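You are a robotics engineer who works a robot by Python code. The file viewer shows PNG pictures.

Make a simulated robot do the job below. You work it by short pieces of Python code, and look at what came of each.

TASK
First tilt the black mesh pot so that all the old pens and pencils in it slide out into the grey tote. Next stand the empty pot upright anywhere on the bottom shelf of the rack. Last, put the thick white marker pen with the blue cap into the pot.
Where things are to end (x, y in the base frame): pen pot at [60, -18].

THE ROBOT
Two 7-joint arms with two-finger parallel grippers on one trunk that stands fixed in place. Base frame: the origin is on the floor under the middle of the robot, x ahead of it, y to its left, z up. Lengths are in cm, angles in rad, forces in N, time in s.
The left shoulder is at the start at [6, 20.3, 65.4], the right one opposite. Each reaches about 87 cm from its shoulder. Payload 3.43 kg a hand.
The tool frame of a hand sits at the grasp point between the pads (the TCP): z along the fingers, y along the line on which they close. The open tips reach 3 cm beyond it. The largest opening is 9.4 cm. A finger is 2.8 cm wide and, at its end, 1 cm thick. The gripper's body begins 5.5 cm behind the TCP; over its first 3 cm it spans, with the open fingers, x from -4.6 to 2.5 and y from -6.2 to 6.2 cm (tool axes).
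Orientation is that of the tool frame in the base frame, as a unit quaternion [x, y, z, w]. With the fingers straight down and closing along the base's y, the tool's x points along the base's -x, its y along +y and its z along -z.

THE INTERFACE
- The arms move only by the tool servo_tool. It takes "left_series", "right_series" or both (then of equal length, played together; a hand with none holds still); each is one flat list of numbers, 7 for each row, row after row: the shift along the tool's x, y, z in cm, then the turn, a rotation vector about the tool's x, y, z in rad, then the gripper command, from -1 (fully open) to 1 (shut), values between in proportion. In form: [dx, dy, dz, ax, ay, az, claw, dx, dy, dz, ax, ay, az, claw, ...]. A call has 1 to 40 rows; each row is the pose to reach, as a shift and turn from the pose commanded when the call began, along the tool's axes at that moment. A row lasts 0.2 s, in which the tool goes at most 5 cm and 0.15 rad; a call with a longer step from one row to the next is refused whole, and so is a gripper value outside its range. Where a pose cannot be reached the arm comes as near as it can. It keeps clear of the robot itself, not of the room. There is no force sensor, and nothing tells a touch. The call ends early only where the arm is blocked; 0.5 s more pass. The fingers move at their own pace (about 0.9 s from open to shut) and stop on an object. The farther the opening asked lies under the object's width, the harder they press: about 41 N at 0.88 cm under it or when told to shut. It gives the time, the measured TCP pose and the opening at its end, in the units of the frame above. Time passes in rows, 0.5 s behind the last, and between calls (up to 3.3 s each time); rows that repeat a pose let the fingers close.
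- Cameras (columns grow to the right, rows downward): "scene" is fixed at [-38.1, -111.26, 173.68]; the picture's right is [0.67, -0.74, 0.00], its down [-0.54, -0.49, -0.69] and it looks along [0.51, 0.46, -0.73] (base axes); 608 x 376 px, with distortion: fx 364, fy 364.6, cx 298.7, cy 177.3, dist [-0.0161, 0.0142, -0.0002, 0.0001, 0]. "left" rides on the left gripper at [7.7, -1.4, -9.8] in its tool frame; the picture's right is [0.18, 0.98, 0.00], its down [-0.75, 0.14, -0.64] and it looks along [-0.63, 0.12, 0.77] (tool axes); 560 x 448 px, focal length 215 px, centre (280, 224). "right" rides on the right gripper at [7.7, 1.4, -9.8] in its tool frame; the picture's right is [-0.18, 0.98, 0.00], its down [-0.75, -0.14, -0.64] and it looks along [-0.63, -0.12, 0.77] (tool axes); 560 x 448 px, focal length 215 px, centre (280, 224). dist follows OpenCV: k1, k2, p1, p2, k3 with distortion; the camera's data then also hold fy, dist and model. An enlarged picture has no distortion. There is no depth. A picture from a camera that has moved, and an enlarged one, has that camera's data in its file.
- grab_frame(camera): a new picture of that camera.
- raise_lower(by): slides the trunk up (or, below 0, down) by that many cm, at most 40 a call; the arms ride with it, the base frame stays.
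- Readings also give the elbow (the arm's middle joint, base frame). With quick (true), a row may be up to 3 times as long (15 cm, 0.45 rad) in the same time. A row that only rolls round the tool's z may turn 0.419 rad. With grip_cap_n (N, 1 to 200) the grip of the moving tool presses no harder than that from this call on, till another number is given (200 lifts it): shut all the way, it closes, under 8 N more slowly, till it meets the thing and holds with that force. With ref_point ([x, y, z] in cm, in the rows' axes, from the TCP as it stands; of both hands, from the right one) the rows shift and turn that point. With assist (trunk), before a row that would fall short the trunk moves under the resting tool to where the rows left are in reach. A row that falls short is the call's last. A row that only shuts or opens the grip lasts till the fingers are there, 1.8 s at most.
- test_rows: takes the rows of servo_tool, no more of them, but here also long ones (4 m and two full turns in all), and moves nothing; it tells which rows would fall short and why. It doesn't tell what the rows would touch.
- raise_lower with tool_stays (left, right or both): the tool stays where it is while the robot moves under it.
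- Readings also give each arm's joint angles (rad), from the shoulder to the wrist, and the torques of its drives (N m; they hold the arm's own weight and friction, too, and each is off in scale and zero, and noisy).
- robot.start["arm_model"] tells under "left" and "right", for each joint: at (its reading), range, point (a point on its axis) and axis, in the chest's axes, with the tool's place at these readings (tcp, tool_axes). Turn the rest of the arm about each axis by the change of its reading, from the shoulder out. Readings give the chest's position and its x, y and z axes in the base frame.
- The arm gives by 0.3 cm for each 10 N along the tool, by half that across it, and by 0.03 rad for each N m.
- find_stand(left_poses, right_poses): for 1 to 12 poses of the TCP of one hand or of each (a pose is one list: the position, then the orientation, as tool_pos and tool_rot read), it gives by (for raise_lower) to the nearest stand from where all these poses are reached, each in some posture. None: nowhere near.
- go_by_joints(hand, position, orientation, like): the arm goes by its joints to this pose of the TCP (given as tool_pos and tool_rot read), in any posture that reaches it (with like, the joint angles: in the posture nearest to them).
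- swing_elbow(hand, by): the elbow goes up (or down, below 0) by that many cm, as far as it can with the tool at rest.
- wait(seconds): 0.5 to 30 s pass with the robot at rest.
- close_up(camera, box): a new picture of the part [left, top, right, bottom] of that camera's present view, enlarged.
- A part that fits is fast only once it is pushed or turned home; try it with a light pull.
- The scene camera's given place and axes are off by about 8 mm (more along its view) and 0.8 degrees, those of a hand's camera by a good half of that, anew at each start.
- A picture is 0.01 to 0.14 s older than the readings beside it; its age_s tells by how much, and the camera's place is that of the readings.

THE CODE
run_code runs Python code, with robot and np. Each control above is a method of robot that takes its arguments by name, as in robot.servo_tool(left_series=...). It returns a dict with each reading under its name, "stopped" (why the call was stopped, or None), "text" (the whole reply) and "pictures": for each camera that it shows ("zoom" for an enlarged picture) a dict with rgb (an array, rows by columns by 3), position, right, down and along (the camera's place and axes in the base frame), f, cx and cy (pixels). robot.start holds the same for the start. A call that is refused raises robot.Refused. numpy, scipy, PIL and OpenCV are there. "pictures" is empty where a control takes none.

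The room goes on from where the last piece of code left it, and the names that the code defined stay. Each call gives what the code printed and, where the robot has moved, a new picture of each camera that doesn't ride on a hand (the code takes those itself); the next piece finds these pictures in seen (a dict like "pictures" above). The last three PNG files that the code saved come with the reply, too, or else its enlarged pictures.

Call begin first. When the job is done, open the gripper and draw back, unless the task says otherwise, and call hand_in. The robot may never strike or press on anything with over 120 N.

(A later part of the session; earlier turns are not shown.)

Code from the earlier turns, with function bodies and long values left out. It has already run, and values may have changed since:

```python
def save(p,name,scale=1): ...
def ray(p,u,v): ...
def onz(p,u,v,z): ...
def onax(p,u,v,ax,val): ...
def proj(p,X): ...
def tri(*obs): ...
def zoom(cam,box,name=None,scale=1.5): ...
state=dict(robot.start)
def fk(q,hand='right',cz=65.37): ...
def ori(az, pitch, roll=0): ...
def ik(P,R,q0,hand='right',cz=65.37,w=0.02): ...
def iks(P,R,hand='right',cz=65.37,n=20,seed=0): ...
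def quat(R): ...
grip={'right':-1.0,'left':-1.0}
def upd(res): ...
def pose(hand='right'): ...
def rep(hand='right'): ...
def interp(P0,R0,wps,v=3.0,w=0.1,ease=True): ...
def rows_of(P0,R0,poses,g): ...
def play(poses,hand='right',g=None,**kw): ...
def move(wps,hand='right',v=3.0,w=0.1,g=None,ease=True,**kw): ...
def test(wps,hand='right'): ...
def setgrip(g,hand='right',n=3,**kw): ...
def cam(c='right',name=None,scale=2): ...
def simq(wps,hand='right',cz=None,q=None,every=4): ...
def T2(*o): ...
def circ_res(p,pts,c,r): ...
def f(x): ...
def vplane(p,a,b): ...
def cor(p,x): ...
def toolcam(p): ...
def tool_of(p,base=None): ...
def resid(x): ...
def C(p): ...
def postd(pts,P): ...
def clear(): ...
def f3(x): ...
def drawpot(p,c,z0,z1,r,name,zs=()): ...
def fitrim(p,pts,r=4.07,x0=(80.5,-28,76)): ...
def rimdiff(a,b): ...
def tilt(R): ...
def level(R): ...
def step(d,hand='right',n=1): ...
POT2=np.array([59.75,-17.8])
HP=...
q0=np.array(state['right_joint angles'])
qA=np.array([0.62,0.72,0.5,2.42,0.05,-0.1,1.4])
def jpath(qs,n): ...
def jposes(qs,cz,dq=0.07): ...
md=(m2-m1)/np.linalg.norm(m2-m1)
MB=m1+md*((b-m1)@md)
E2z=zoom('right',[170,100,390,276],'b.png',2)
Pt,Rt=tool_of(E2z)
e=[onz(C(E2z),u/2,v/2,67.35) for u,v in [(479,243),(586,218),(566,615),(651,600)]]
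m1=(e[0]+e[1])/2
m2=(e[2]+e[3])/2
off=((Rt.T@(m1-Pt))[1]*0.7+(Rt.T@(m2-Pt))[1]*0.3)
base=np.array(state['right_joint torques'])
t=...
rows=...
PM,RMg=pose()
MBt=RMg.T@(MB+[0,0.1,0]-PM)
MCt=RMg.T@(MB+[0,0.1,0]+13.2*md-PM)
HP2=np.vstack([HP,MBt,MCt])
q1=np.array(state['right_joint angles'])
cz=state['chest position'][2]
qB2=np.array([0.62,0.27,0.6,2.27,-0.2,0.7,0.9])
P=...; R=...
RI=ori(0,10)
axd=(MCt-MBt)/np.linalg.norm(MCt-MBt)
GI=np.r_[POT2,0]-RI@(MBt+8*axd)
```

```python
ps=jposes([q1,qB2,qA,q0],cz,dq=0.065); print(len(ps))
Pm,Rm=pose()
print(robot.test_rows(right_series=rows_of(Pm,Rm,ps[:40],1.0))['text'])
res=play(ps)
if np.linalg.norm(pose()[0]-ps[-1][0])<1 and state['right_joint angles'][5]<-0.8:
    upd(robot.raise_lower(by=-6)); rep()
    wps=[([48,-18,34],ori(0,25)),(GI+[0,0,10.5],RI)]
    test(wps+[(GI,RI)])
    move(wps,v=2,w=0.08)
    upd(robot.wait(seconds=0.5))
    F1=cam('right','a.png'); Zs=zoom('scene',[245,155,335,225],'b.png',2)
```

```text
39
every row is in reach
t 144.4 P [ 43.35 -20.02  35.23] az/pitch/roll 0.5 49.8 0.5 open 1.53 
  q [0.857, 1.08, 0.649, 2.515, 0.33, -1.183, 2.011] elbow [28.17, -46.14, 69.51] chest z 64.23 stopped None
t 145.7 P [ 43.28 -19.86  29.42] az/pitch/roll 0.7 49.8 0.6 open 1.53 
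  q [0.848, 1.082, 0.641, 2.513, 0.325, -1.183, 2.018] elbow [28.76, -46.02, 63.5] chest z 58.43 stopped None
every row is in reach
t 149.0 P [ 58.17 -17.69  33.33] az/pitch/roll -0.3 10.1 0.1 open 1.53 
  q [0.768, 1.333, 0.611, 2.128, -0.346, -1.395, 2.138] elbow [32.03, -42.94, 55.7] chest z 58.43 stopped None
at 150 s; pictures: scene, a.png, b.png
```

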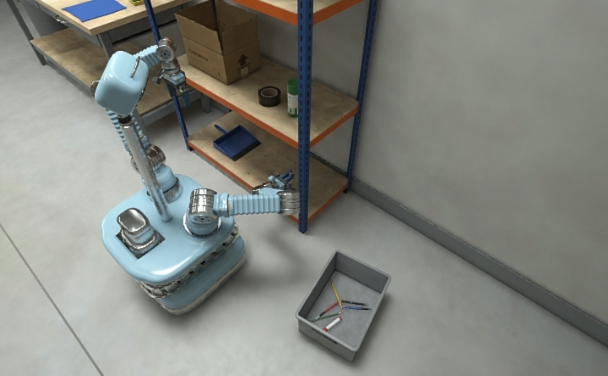

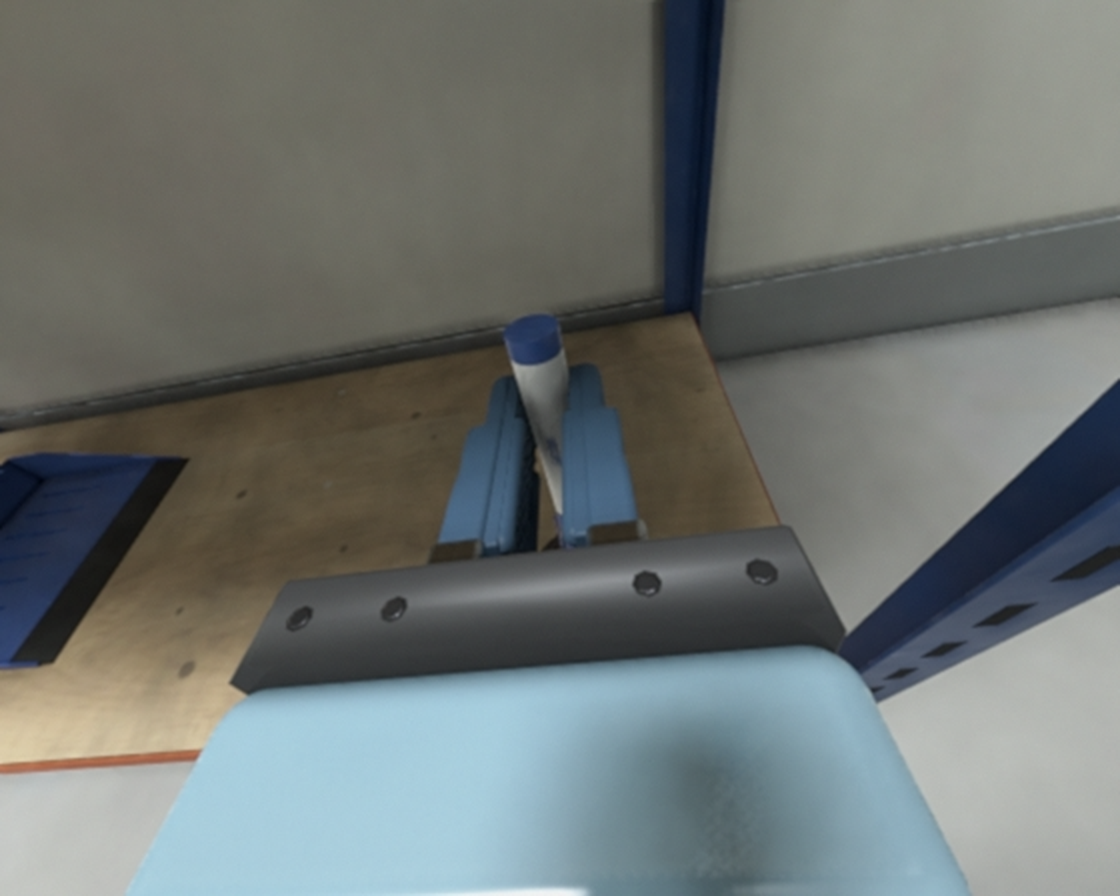

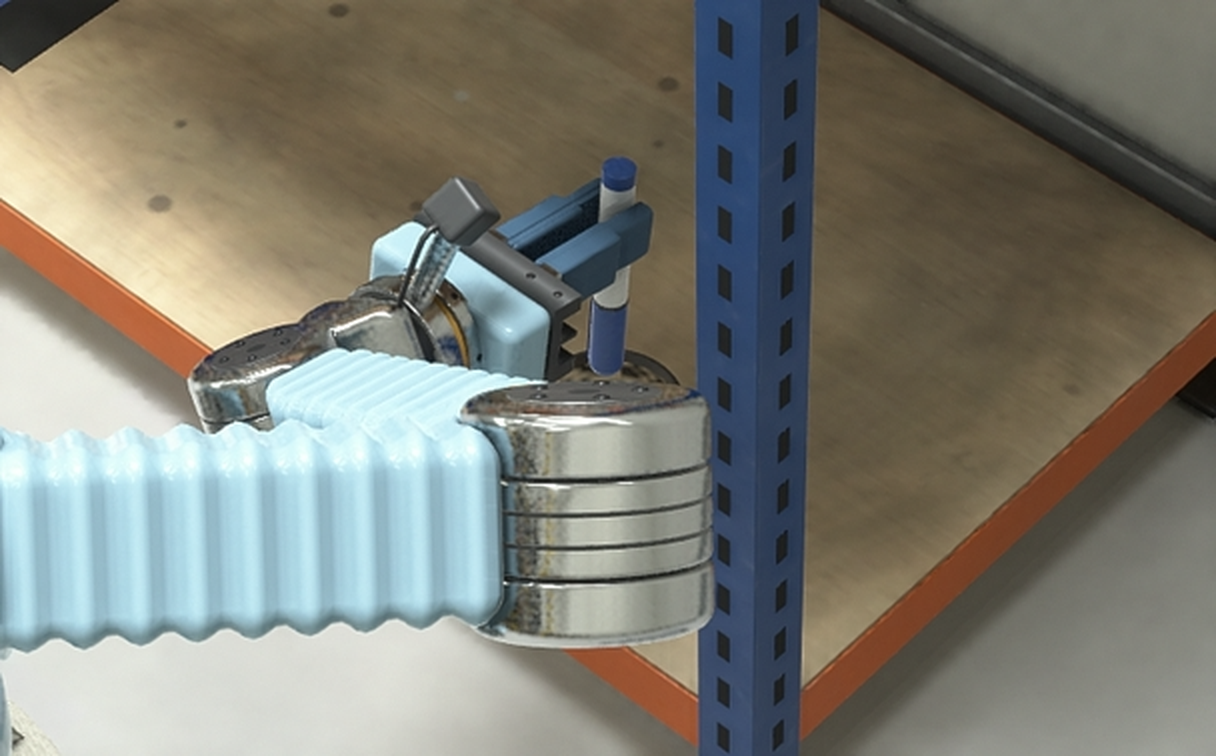

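```python
move([(GI+[0,0,3],RI)],v=1.5)
b0=np.array(state['right_joint torques'])
move([(GI+[0,0,-1.0],RI)],v=0.8)
upd(robot.wait(seconds=0.5)); print(np.array(state['right_joint torques'])-b0)
P,R=pose(); print('tip',P+R@MCt)
F2=zoom('right',[150,120,410,328],'a.png',2); drawpot(C(F2),POT2,9.85,19.7,4.07,'a.png')
Zs=zoom('scene',[255,165,325,220],'b.png',2)
```

```text
t 151.3 P [ 57.89 -17.99  25.94] az/pitch/roll 0.1 9.7 -0.2 open 1.53 
  q [0.771, 1.491, 0.497, 1.958, -0.494, -1.384, 2.204] elbow [31.79, -41.67, 50.01] chest z 58.5 stopped None
t 152.9 P [ 57.86 -17.82  22.06] az/pitch/roll 0.0 10.2 0.2 open 1.53 
  q [0.775, 1.58, 0.461, 1.852, -0.548, -1.363, 2.241] elbow [31.76, -40.37, 47.66] chest z 58.5 stopped None
[-0.03 -0.11 -0.12  0.1  -0.07 -0.11  0.02]
tip [ 59.21 -17.78  11.71]
at 153 s; pictures: scene, a.png, b.png
```

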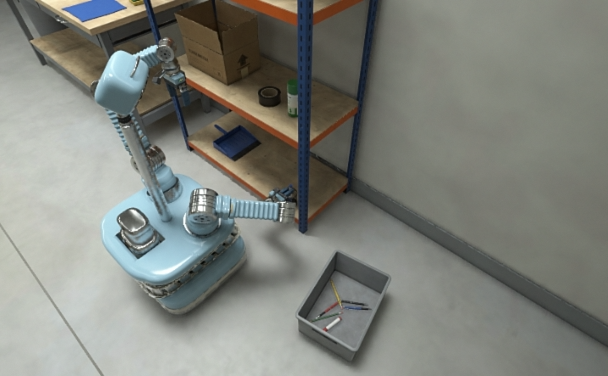

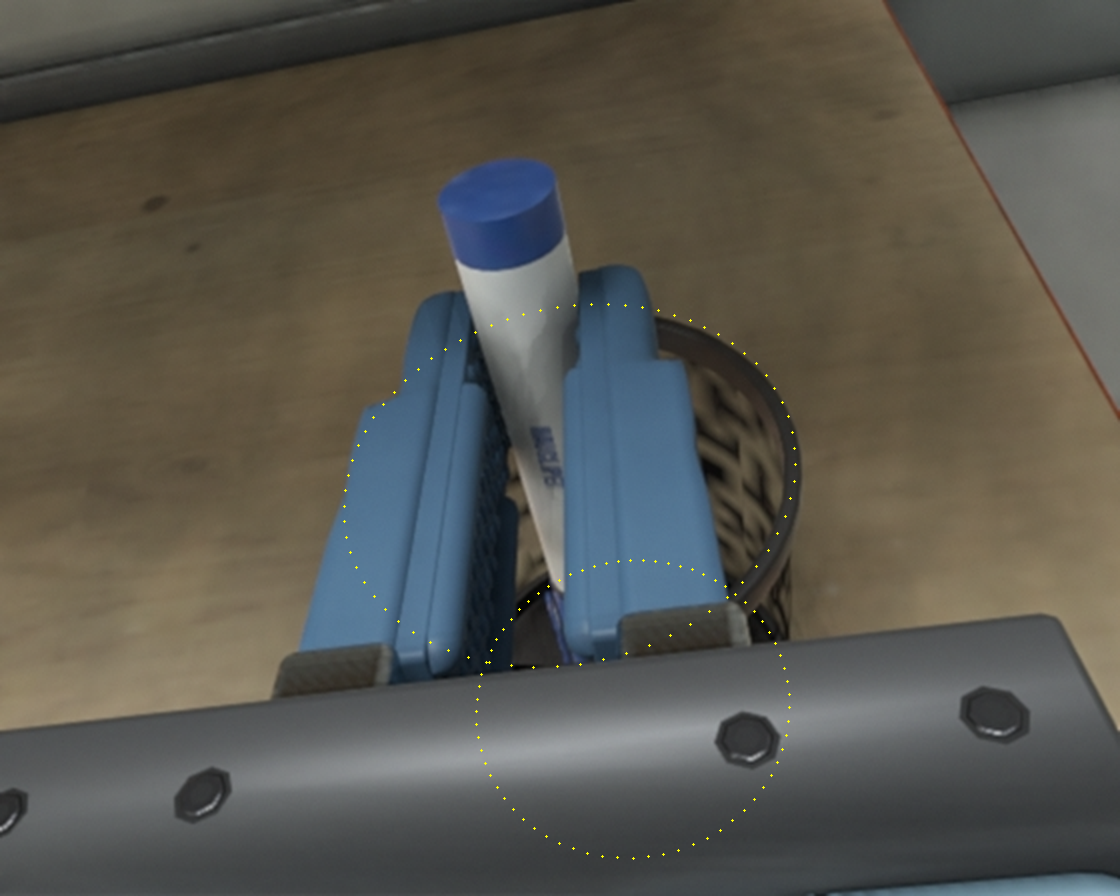

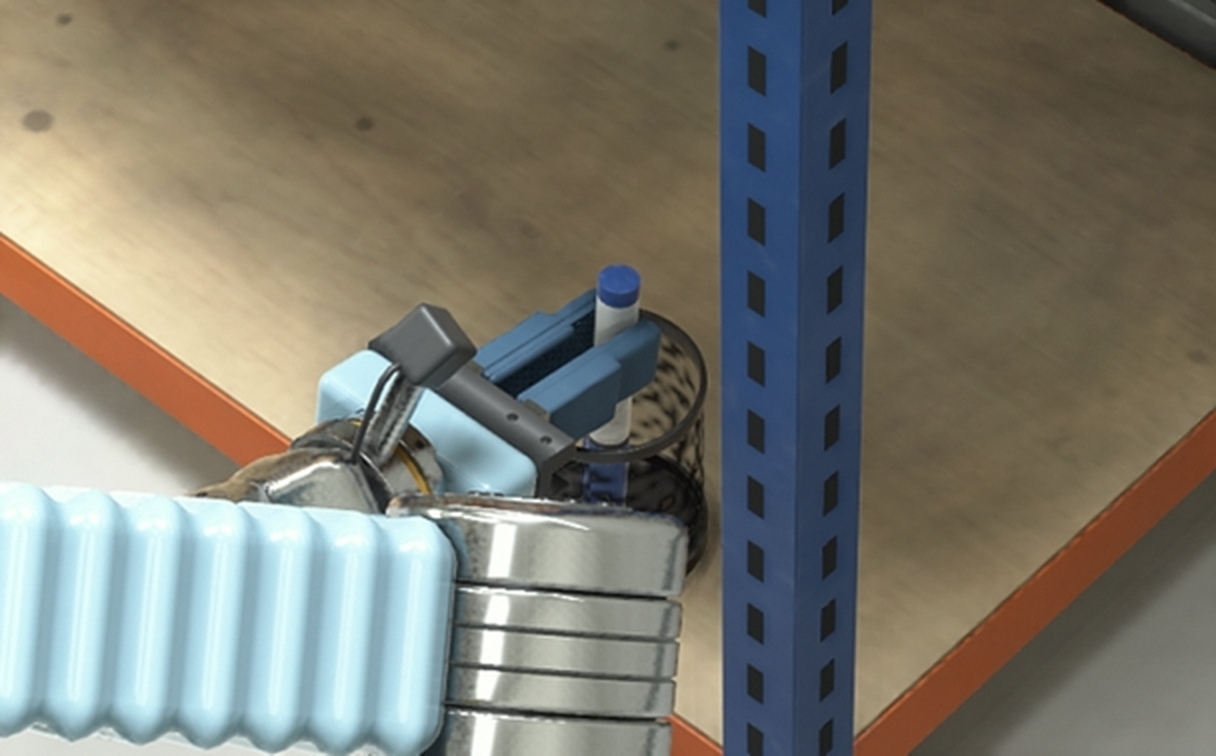

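```python
rows=[]
for g in (0.6,0.5,0.35,0.2,0.0,0.0): rows+=[0,0,0,0,0,0,g]
upd(robot.servo_tool(right_series=rows)); grip['right']=0.0
upd(robot.wait(seconds=1)); rep()
F3=zoom('right',[150,120,410,328],'a.png',2)
P,R=pose()
move([(P+[0,0,5],R)],v=1.0)
move([(np.array([47,-18,27.]),ori(0,22))],v=2,g=-1.0)
upd(robot.wait(seconds=1))
F4=zoom('right',[130,60,430,300],'b.png',2)
Zs=zoom('scene',[255,165,325,220],'c.png',2)
```

```text
t 156.5 P [ 57.63 -17.84  22.21] az/pitch/roll 0.2 10.3 0.2 open 4.75 
  q [0.777, 1.574, 0.463, 1.855, -0.545, -1.36, 2.241] elbow [31.49, -40.92, 47.94] chest z 58.5 stopped None
t 158.2 P [ 57.71 -17.88  27.07] az/pitch/roll 0.2 10.5 0.2 open 4.75 
  q [0.768, 1.457, 0.515, 2.0, -0.457, -1.384, 2.194] elbow [32.11, -42.16, 51.11] chest z 58.37 stopped None
t 160.7 P [ 47.09 -17.8   27.08] az/pitch/roll 0.0 21.8 0.0 open 9.42 
  q [0.85, 1.405, 0.457, 2.347, -0.356, -1.532, 2.096] elbow [30.08, -44.64, 52.19] chest z 58.34 stopped None
at 162 s; pictures: scene, a.png, b.png, c.png
```

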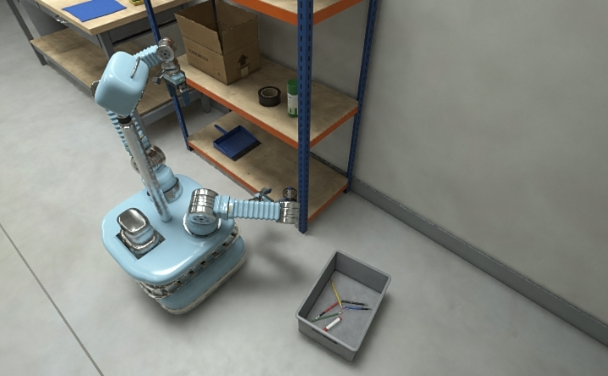

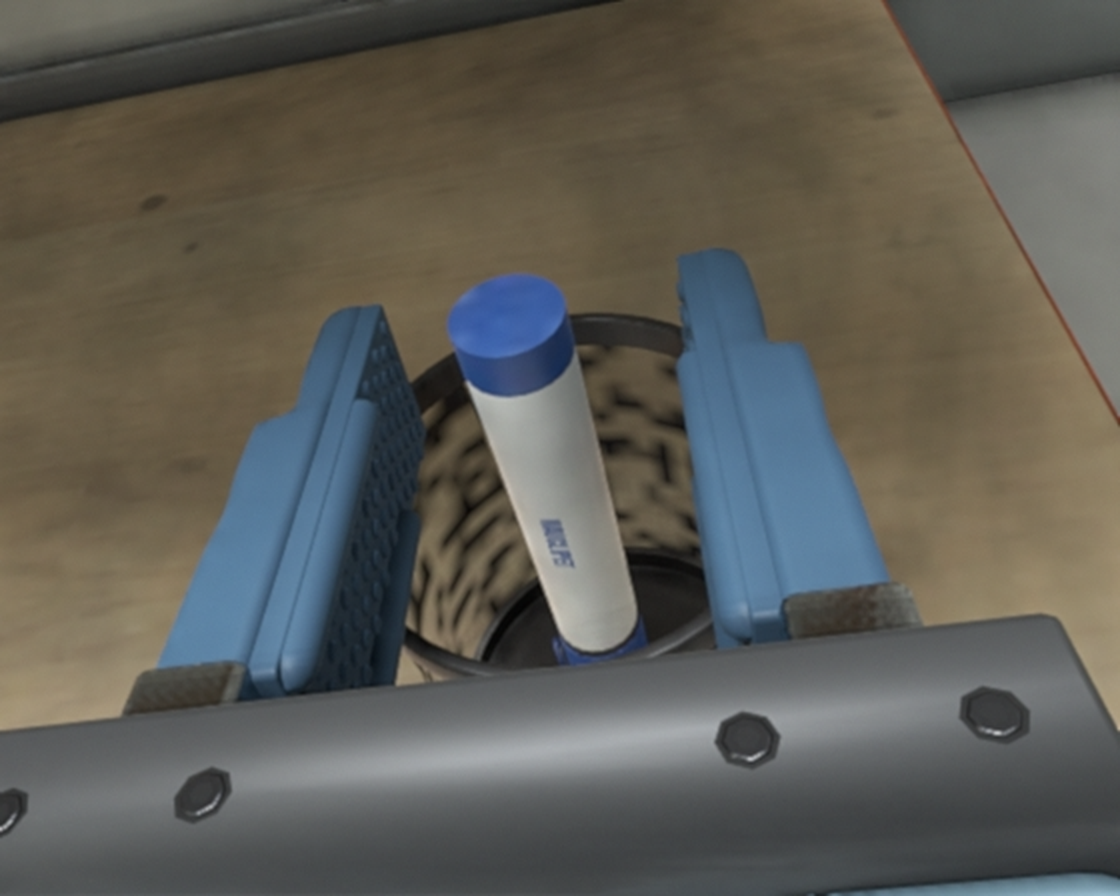

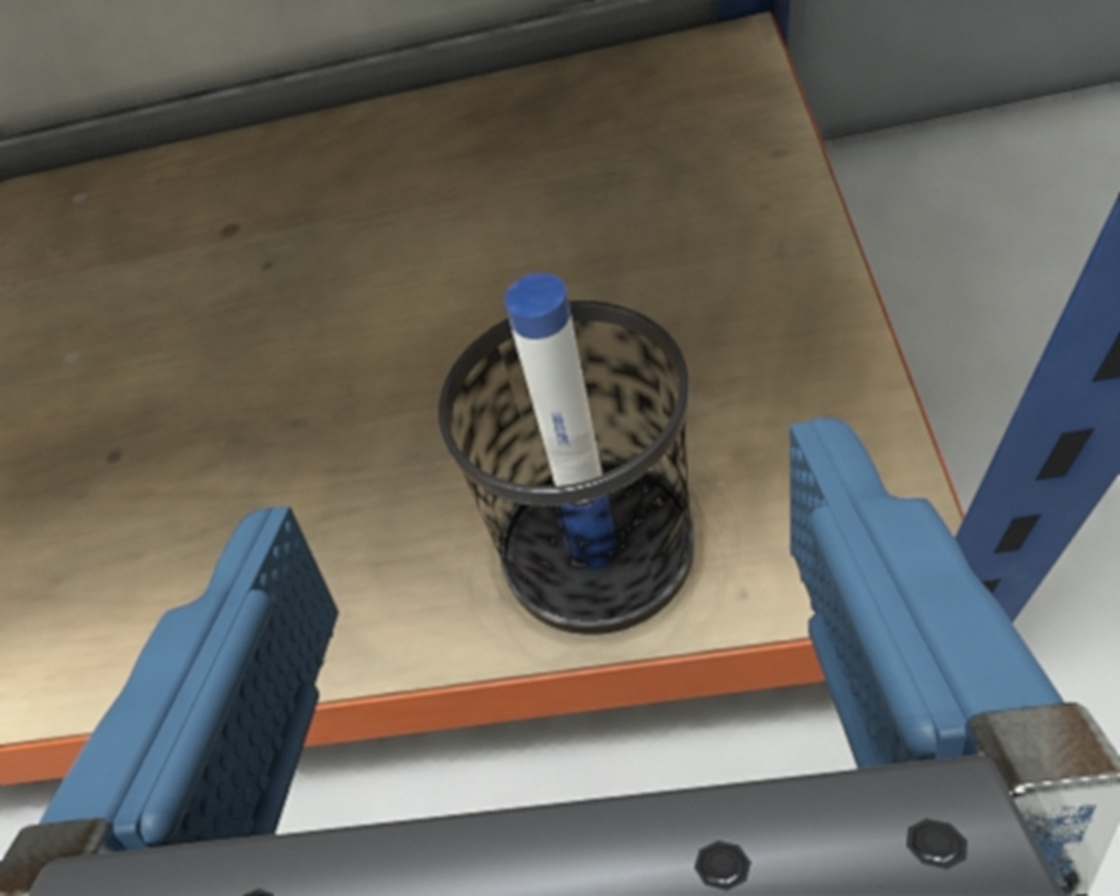

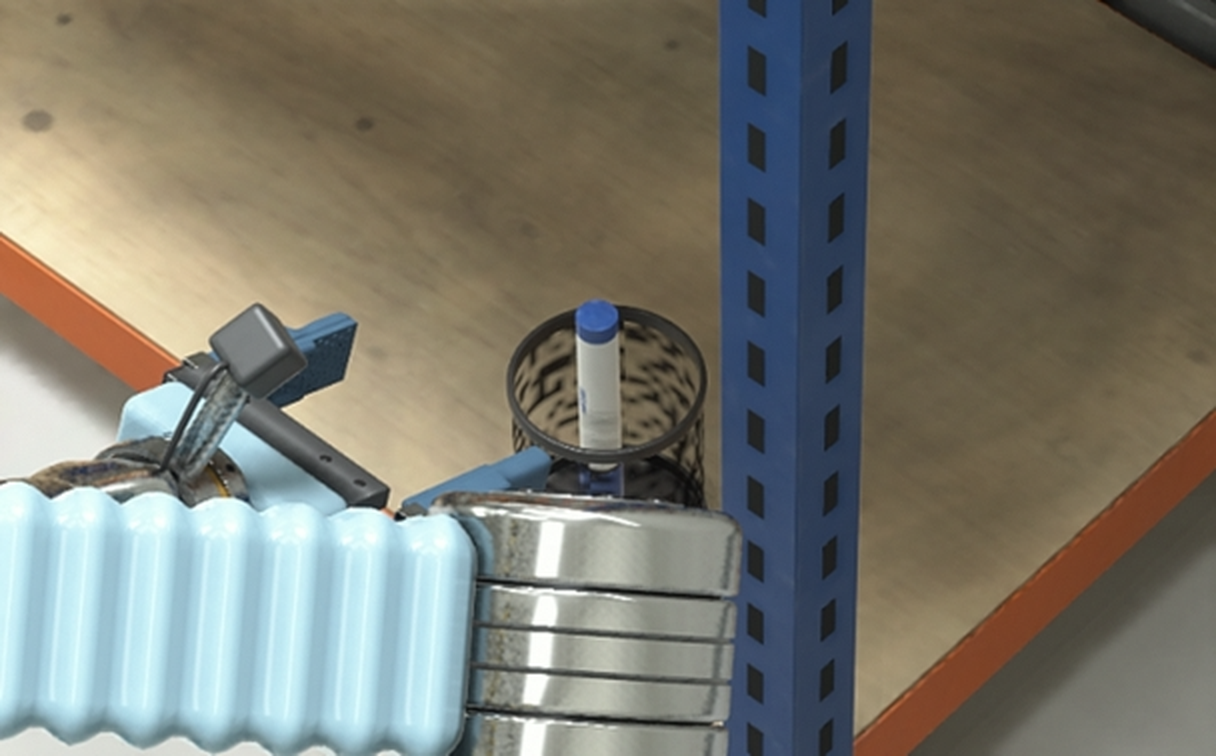

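```python
print('pot rim',fitrim(F4,[(439,410),(460,358),(505,320),(590,300),(655,323),(688,380),(475,478)],x0=(60,-18,19.7)))
move([([43,-20,29],ori(0,50))],v=2,w=0.08)
upd(robot.raise_lower(by=7)); upd(robot.wait(seconds=3)); rep()
zoom('scene',[170,0,400,240],'a.png',2); zoom('scene',[250,165,430,370],'b.png',2); cam('right','c.png');
```

```text
pot rim (array([ 59.3 , -17.8 ,  19.68]), array([0.9, 1.1, 0.3, 1.5, 0.6, 0.5, 1.1]))
t 163.9 P [ 42.76 -20.1   28.89] az/pitch/roll -0.2 50.0 -0.1 open 9.42 
  q [0.86, 1.091, 0.641, 2.522, 0.326, -1.201, 2.005] elbow [28.36, -46.02, 63.21] chest z 58.34 stopped None
t 168.3 P [ 42.82 -19.99  35.9 ] az/pitch/roll -0.2 50.0 -0.1 open 9.42 
  q [0.852, 1.089, 0.635, 2.52, 0.326, -1.201, 2.014] elbow [28.67, -45.56, 70.18] chest z 65.37 stopped None
at 168 s; pictures: scene, a.png, b.png, c.png
```

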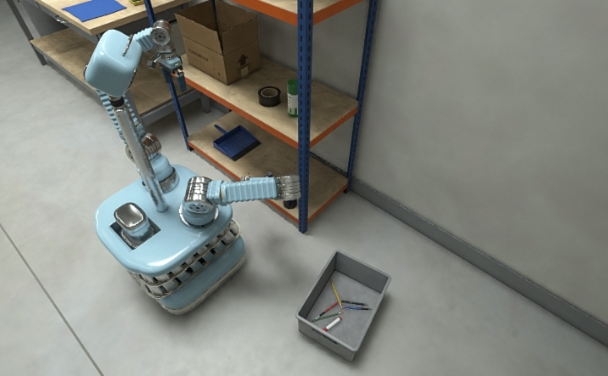

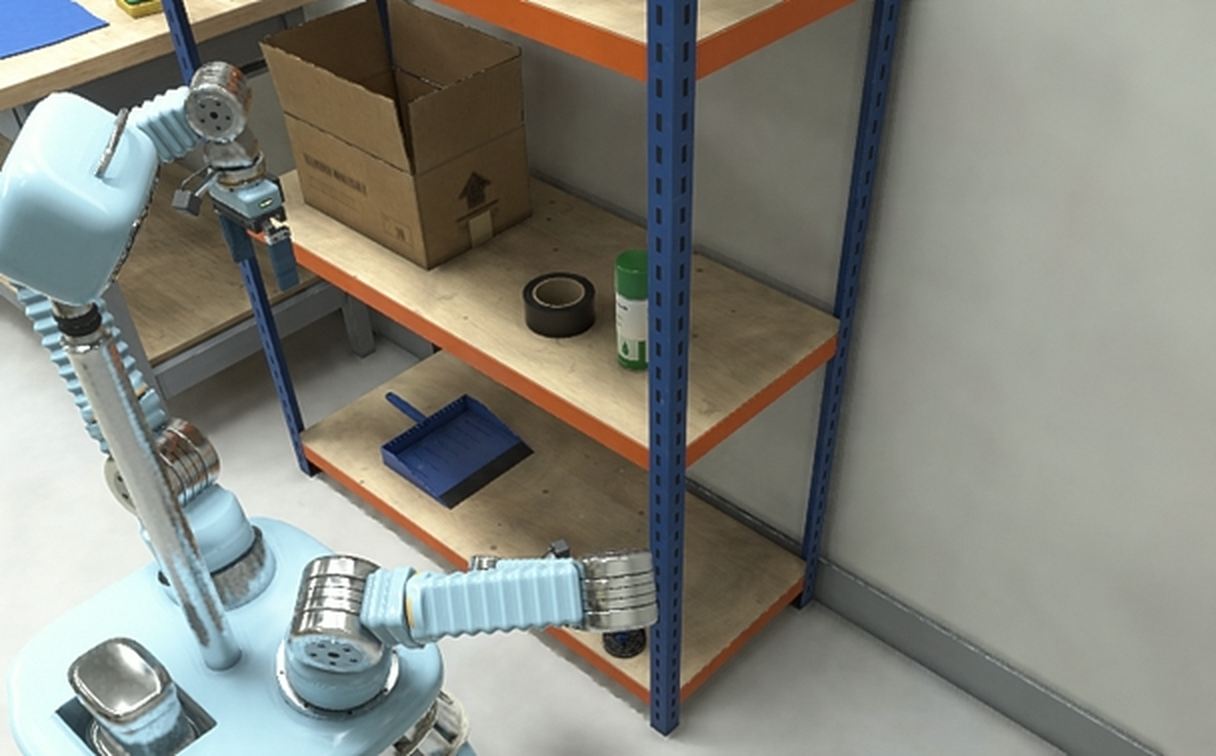

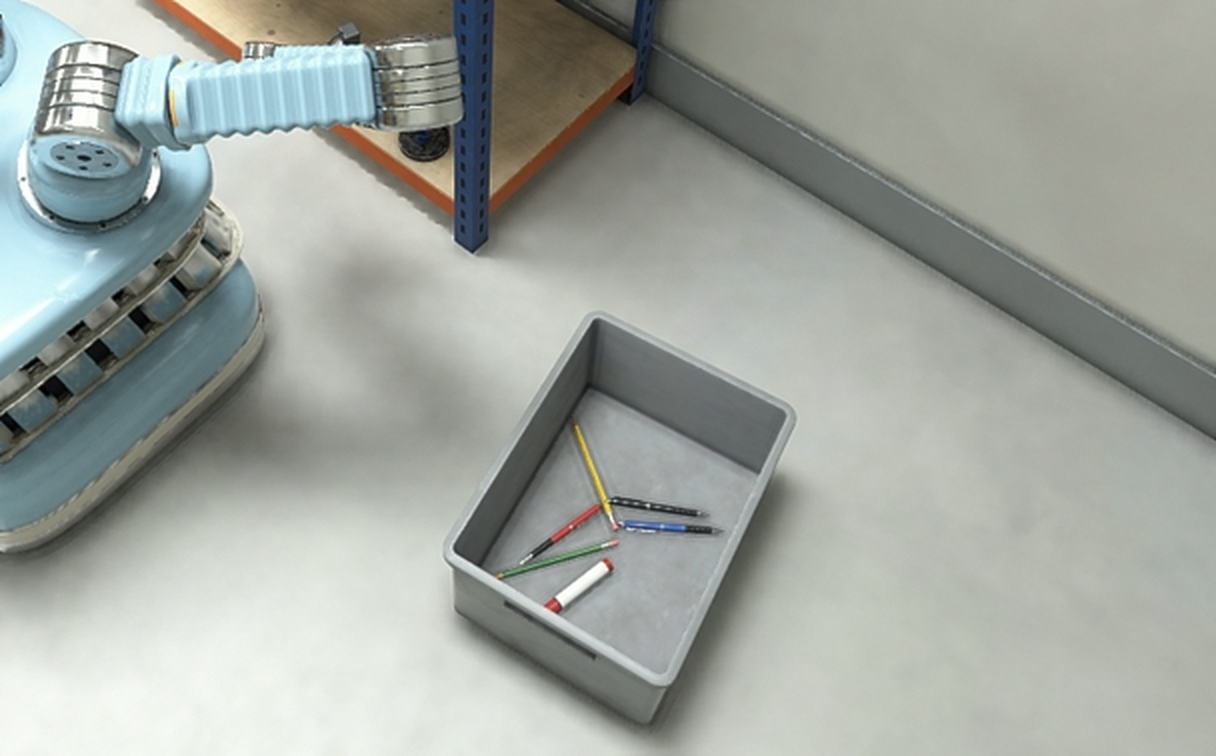

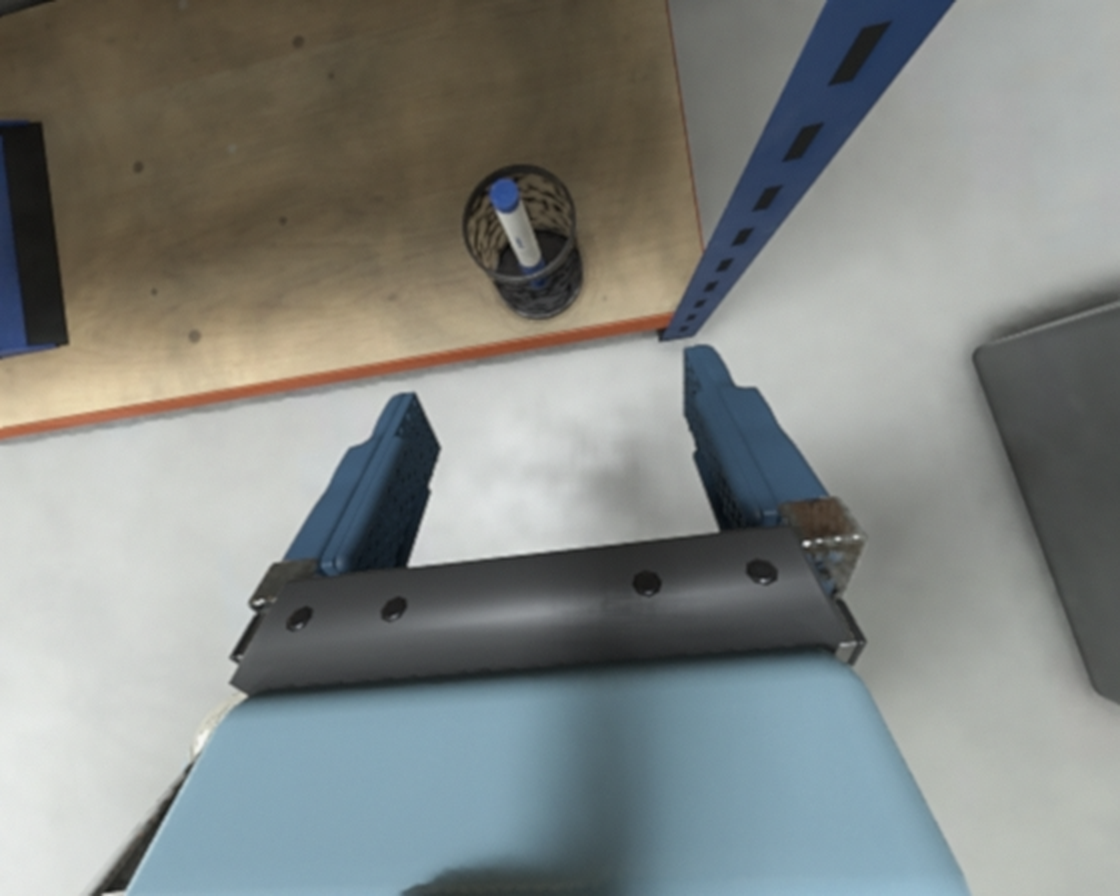

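Request:
hand_in()

```text
Handed in.
```

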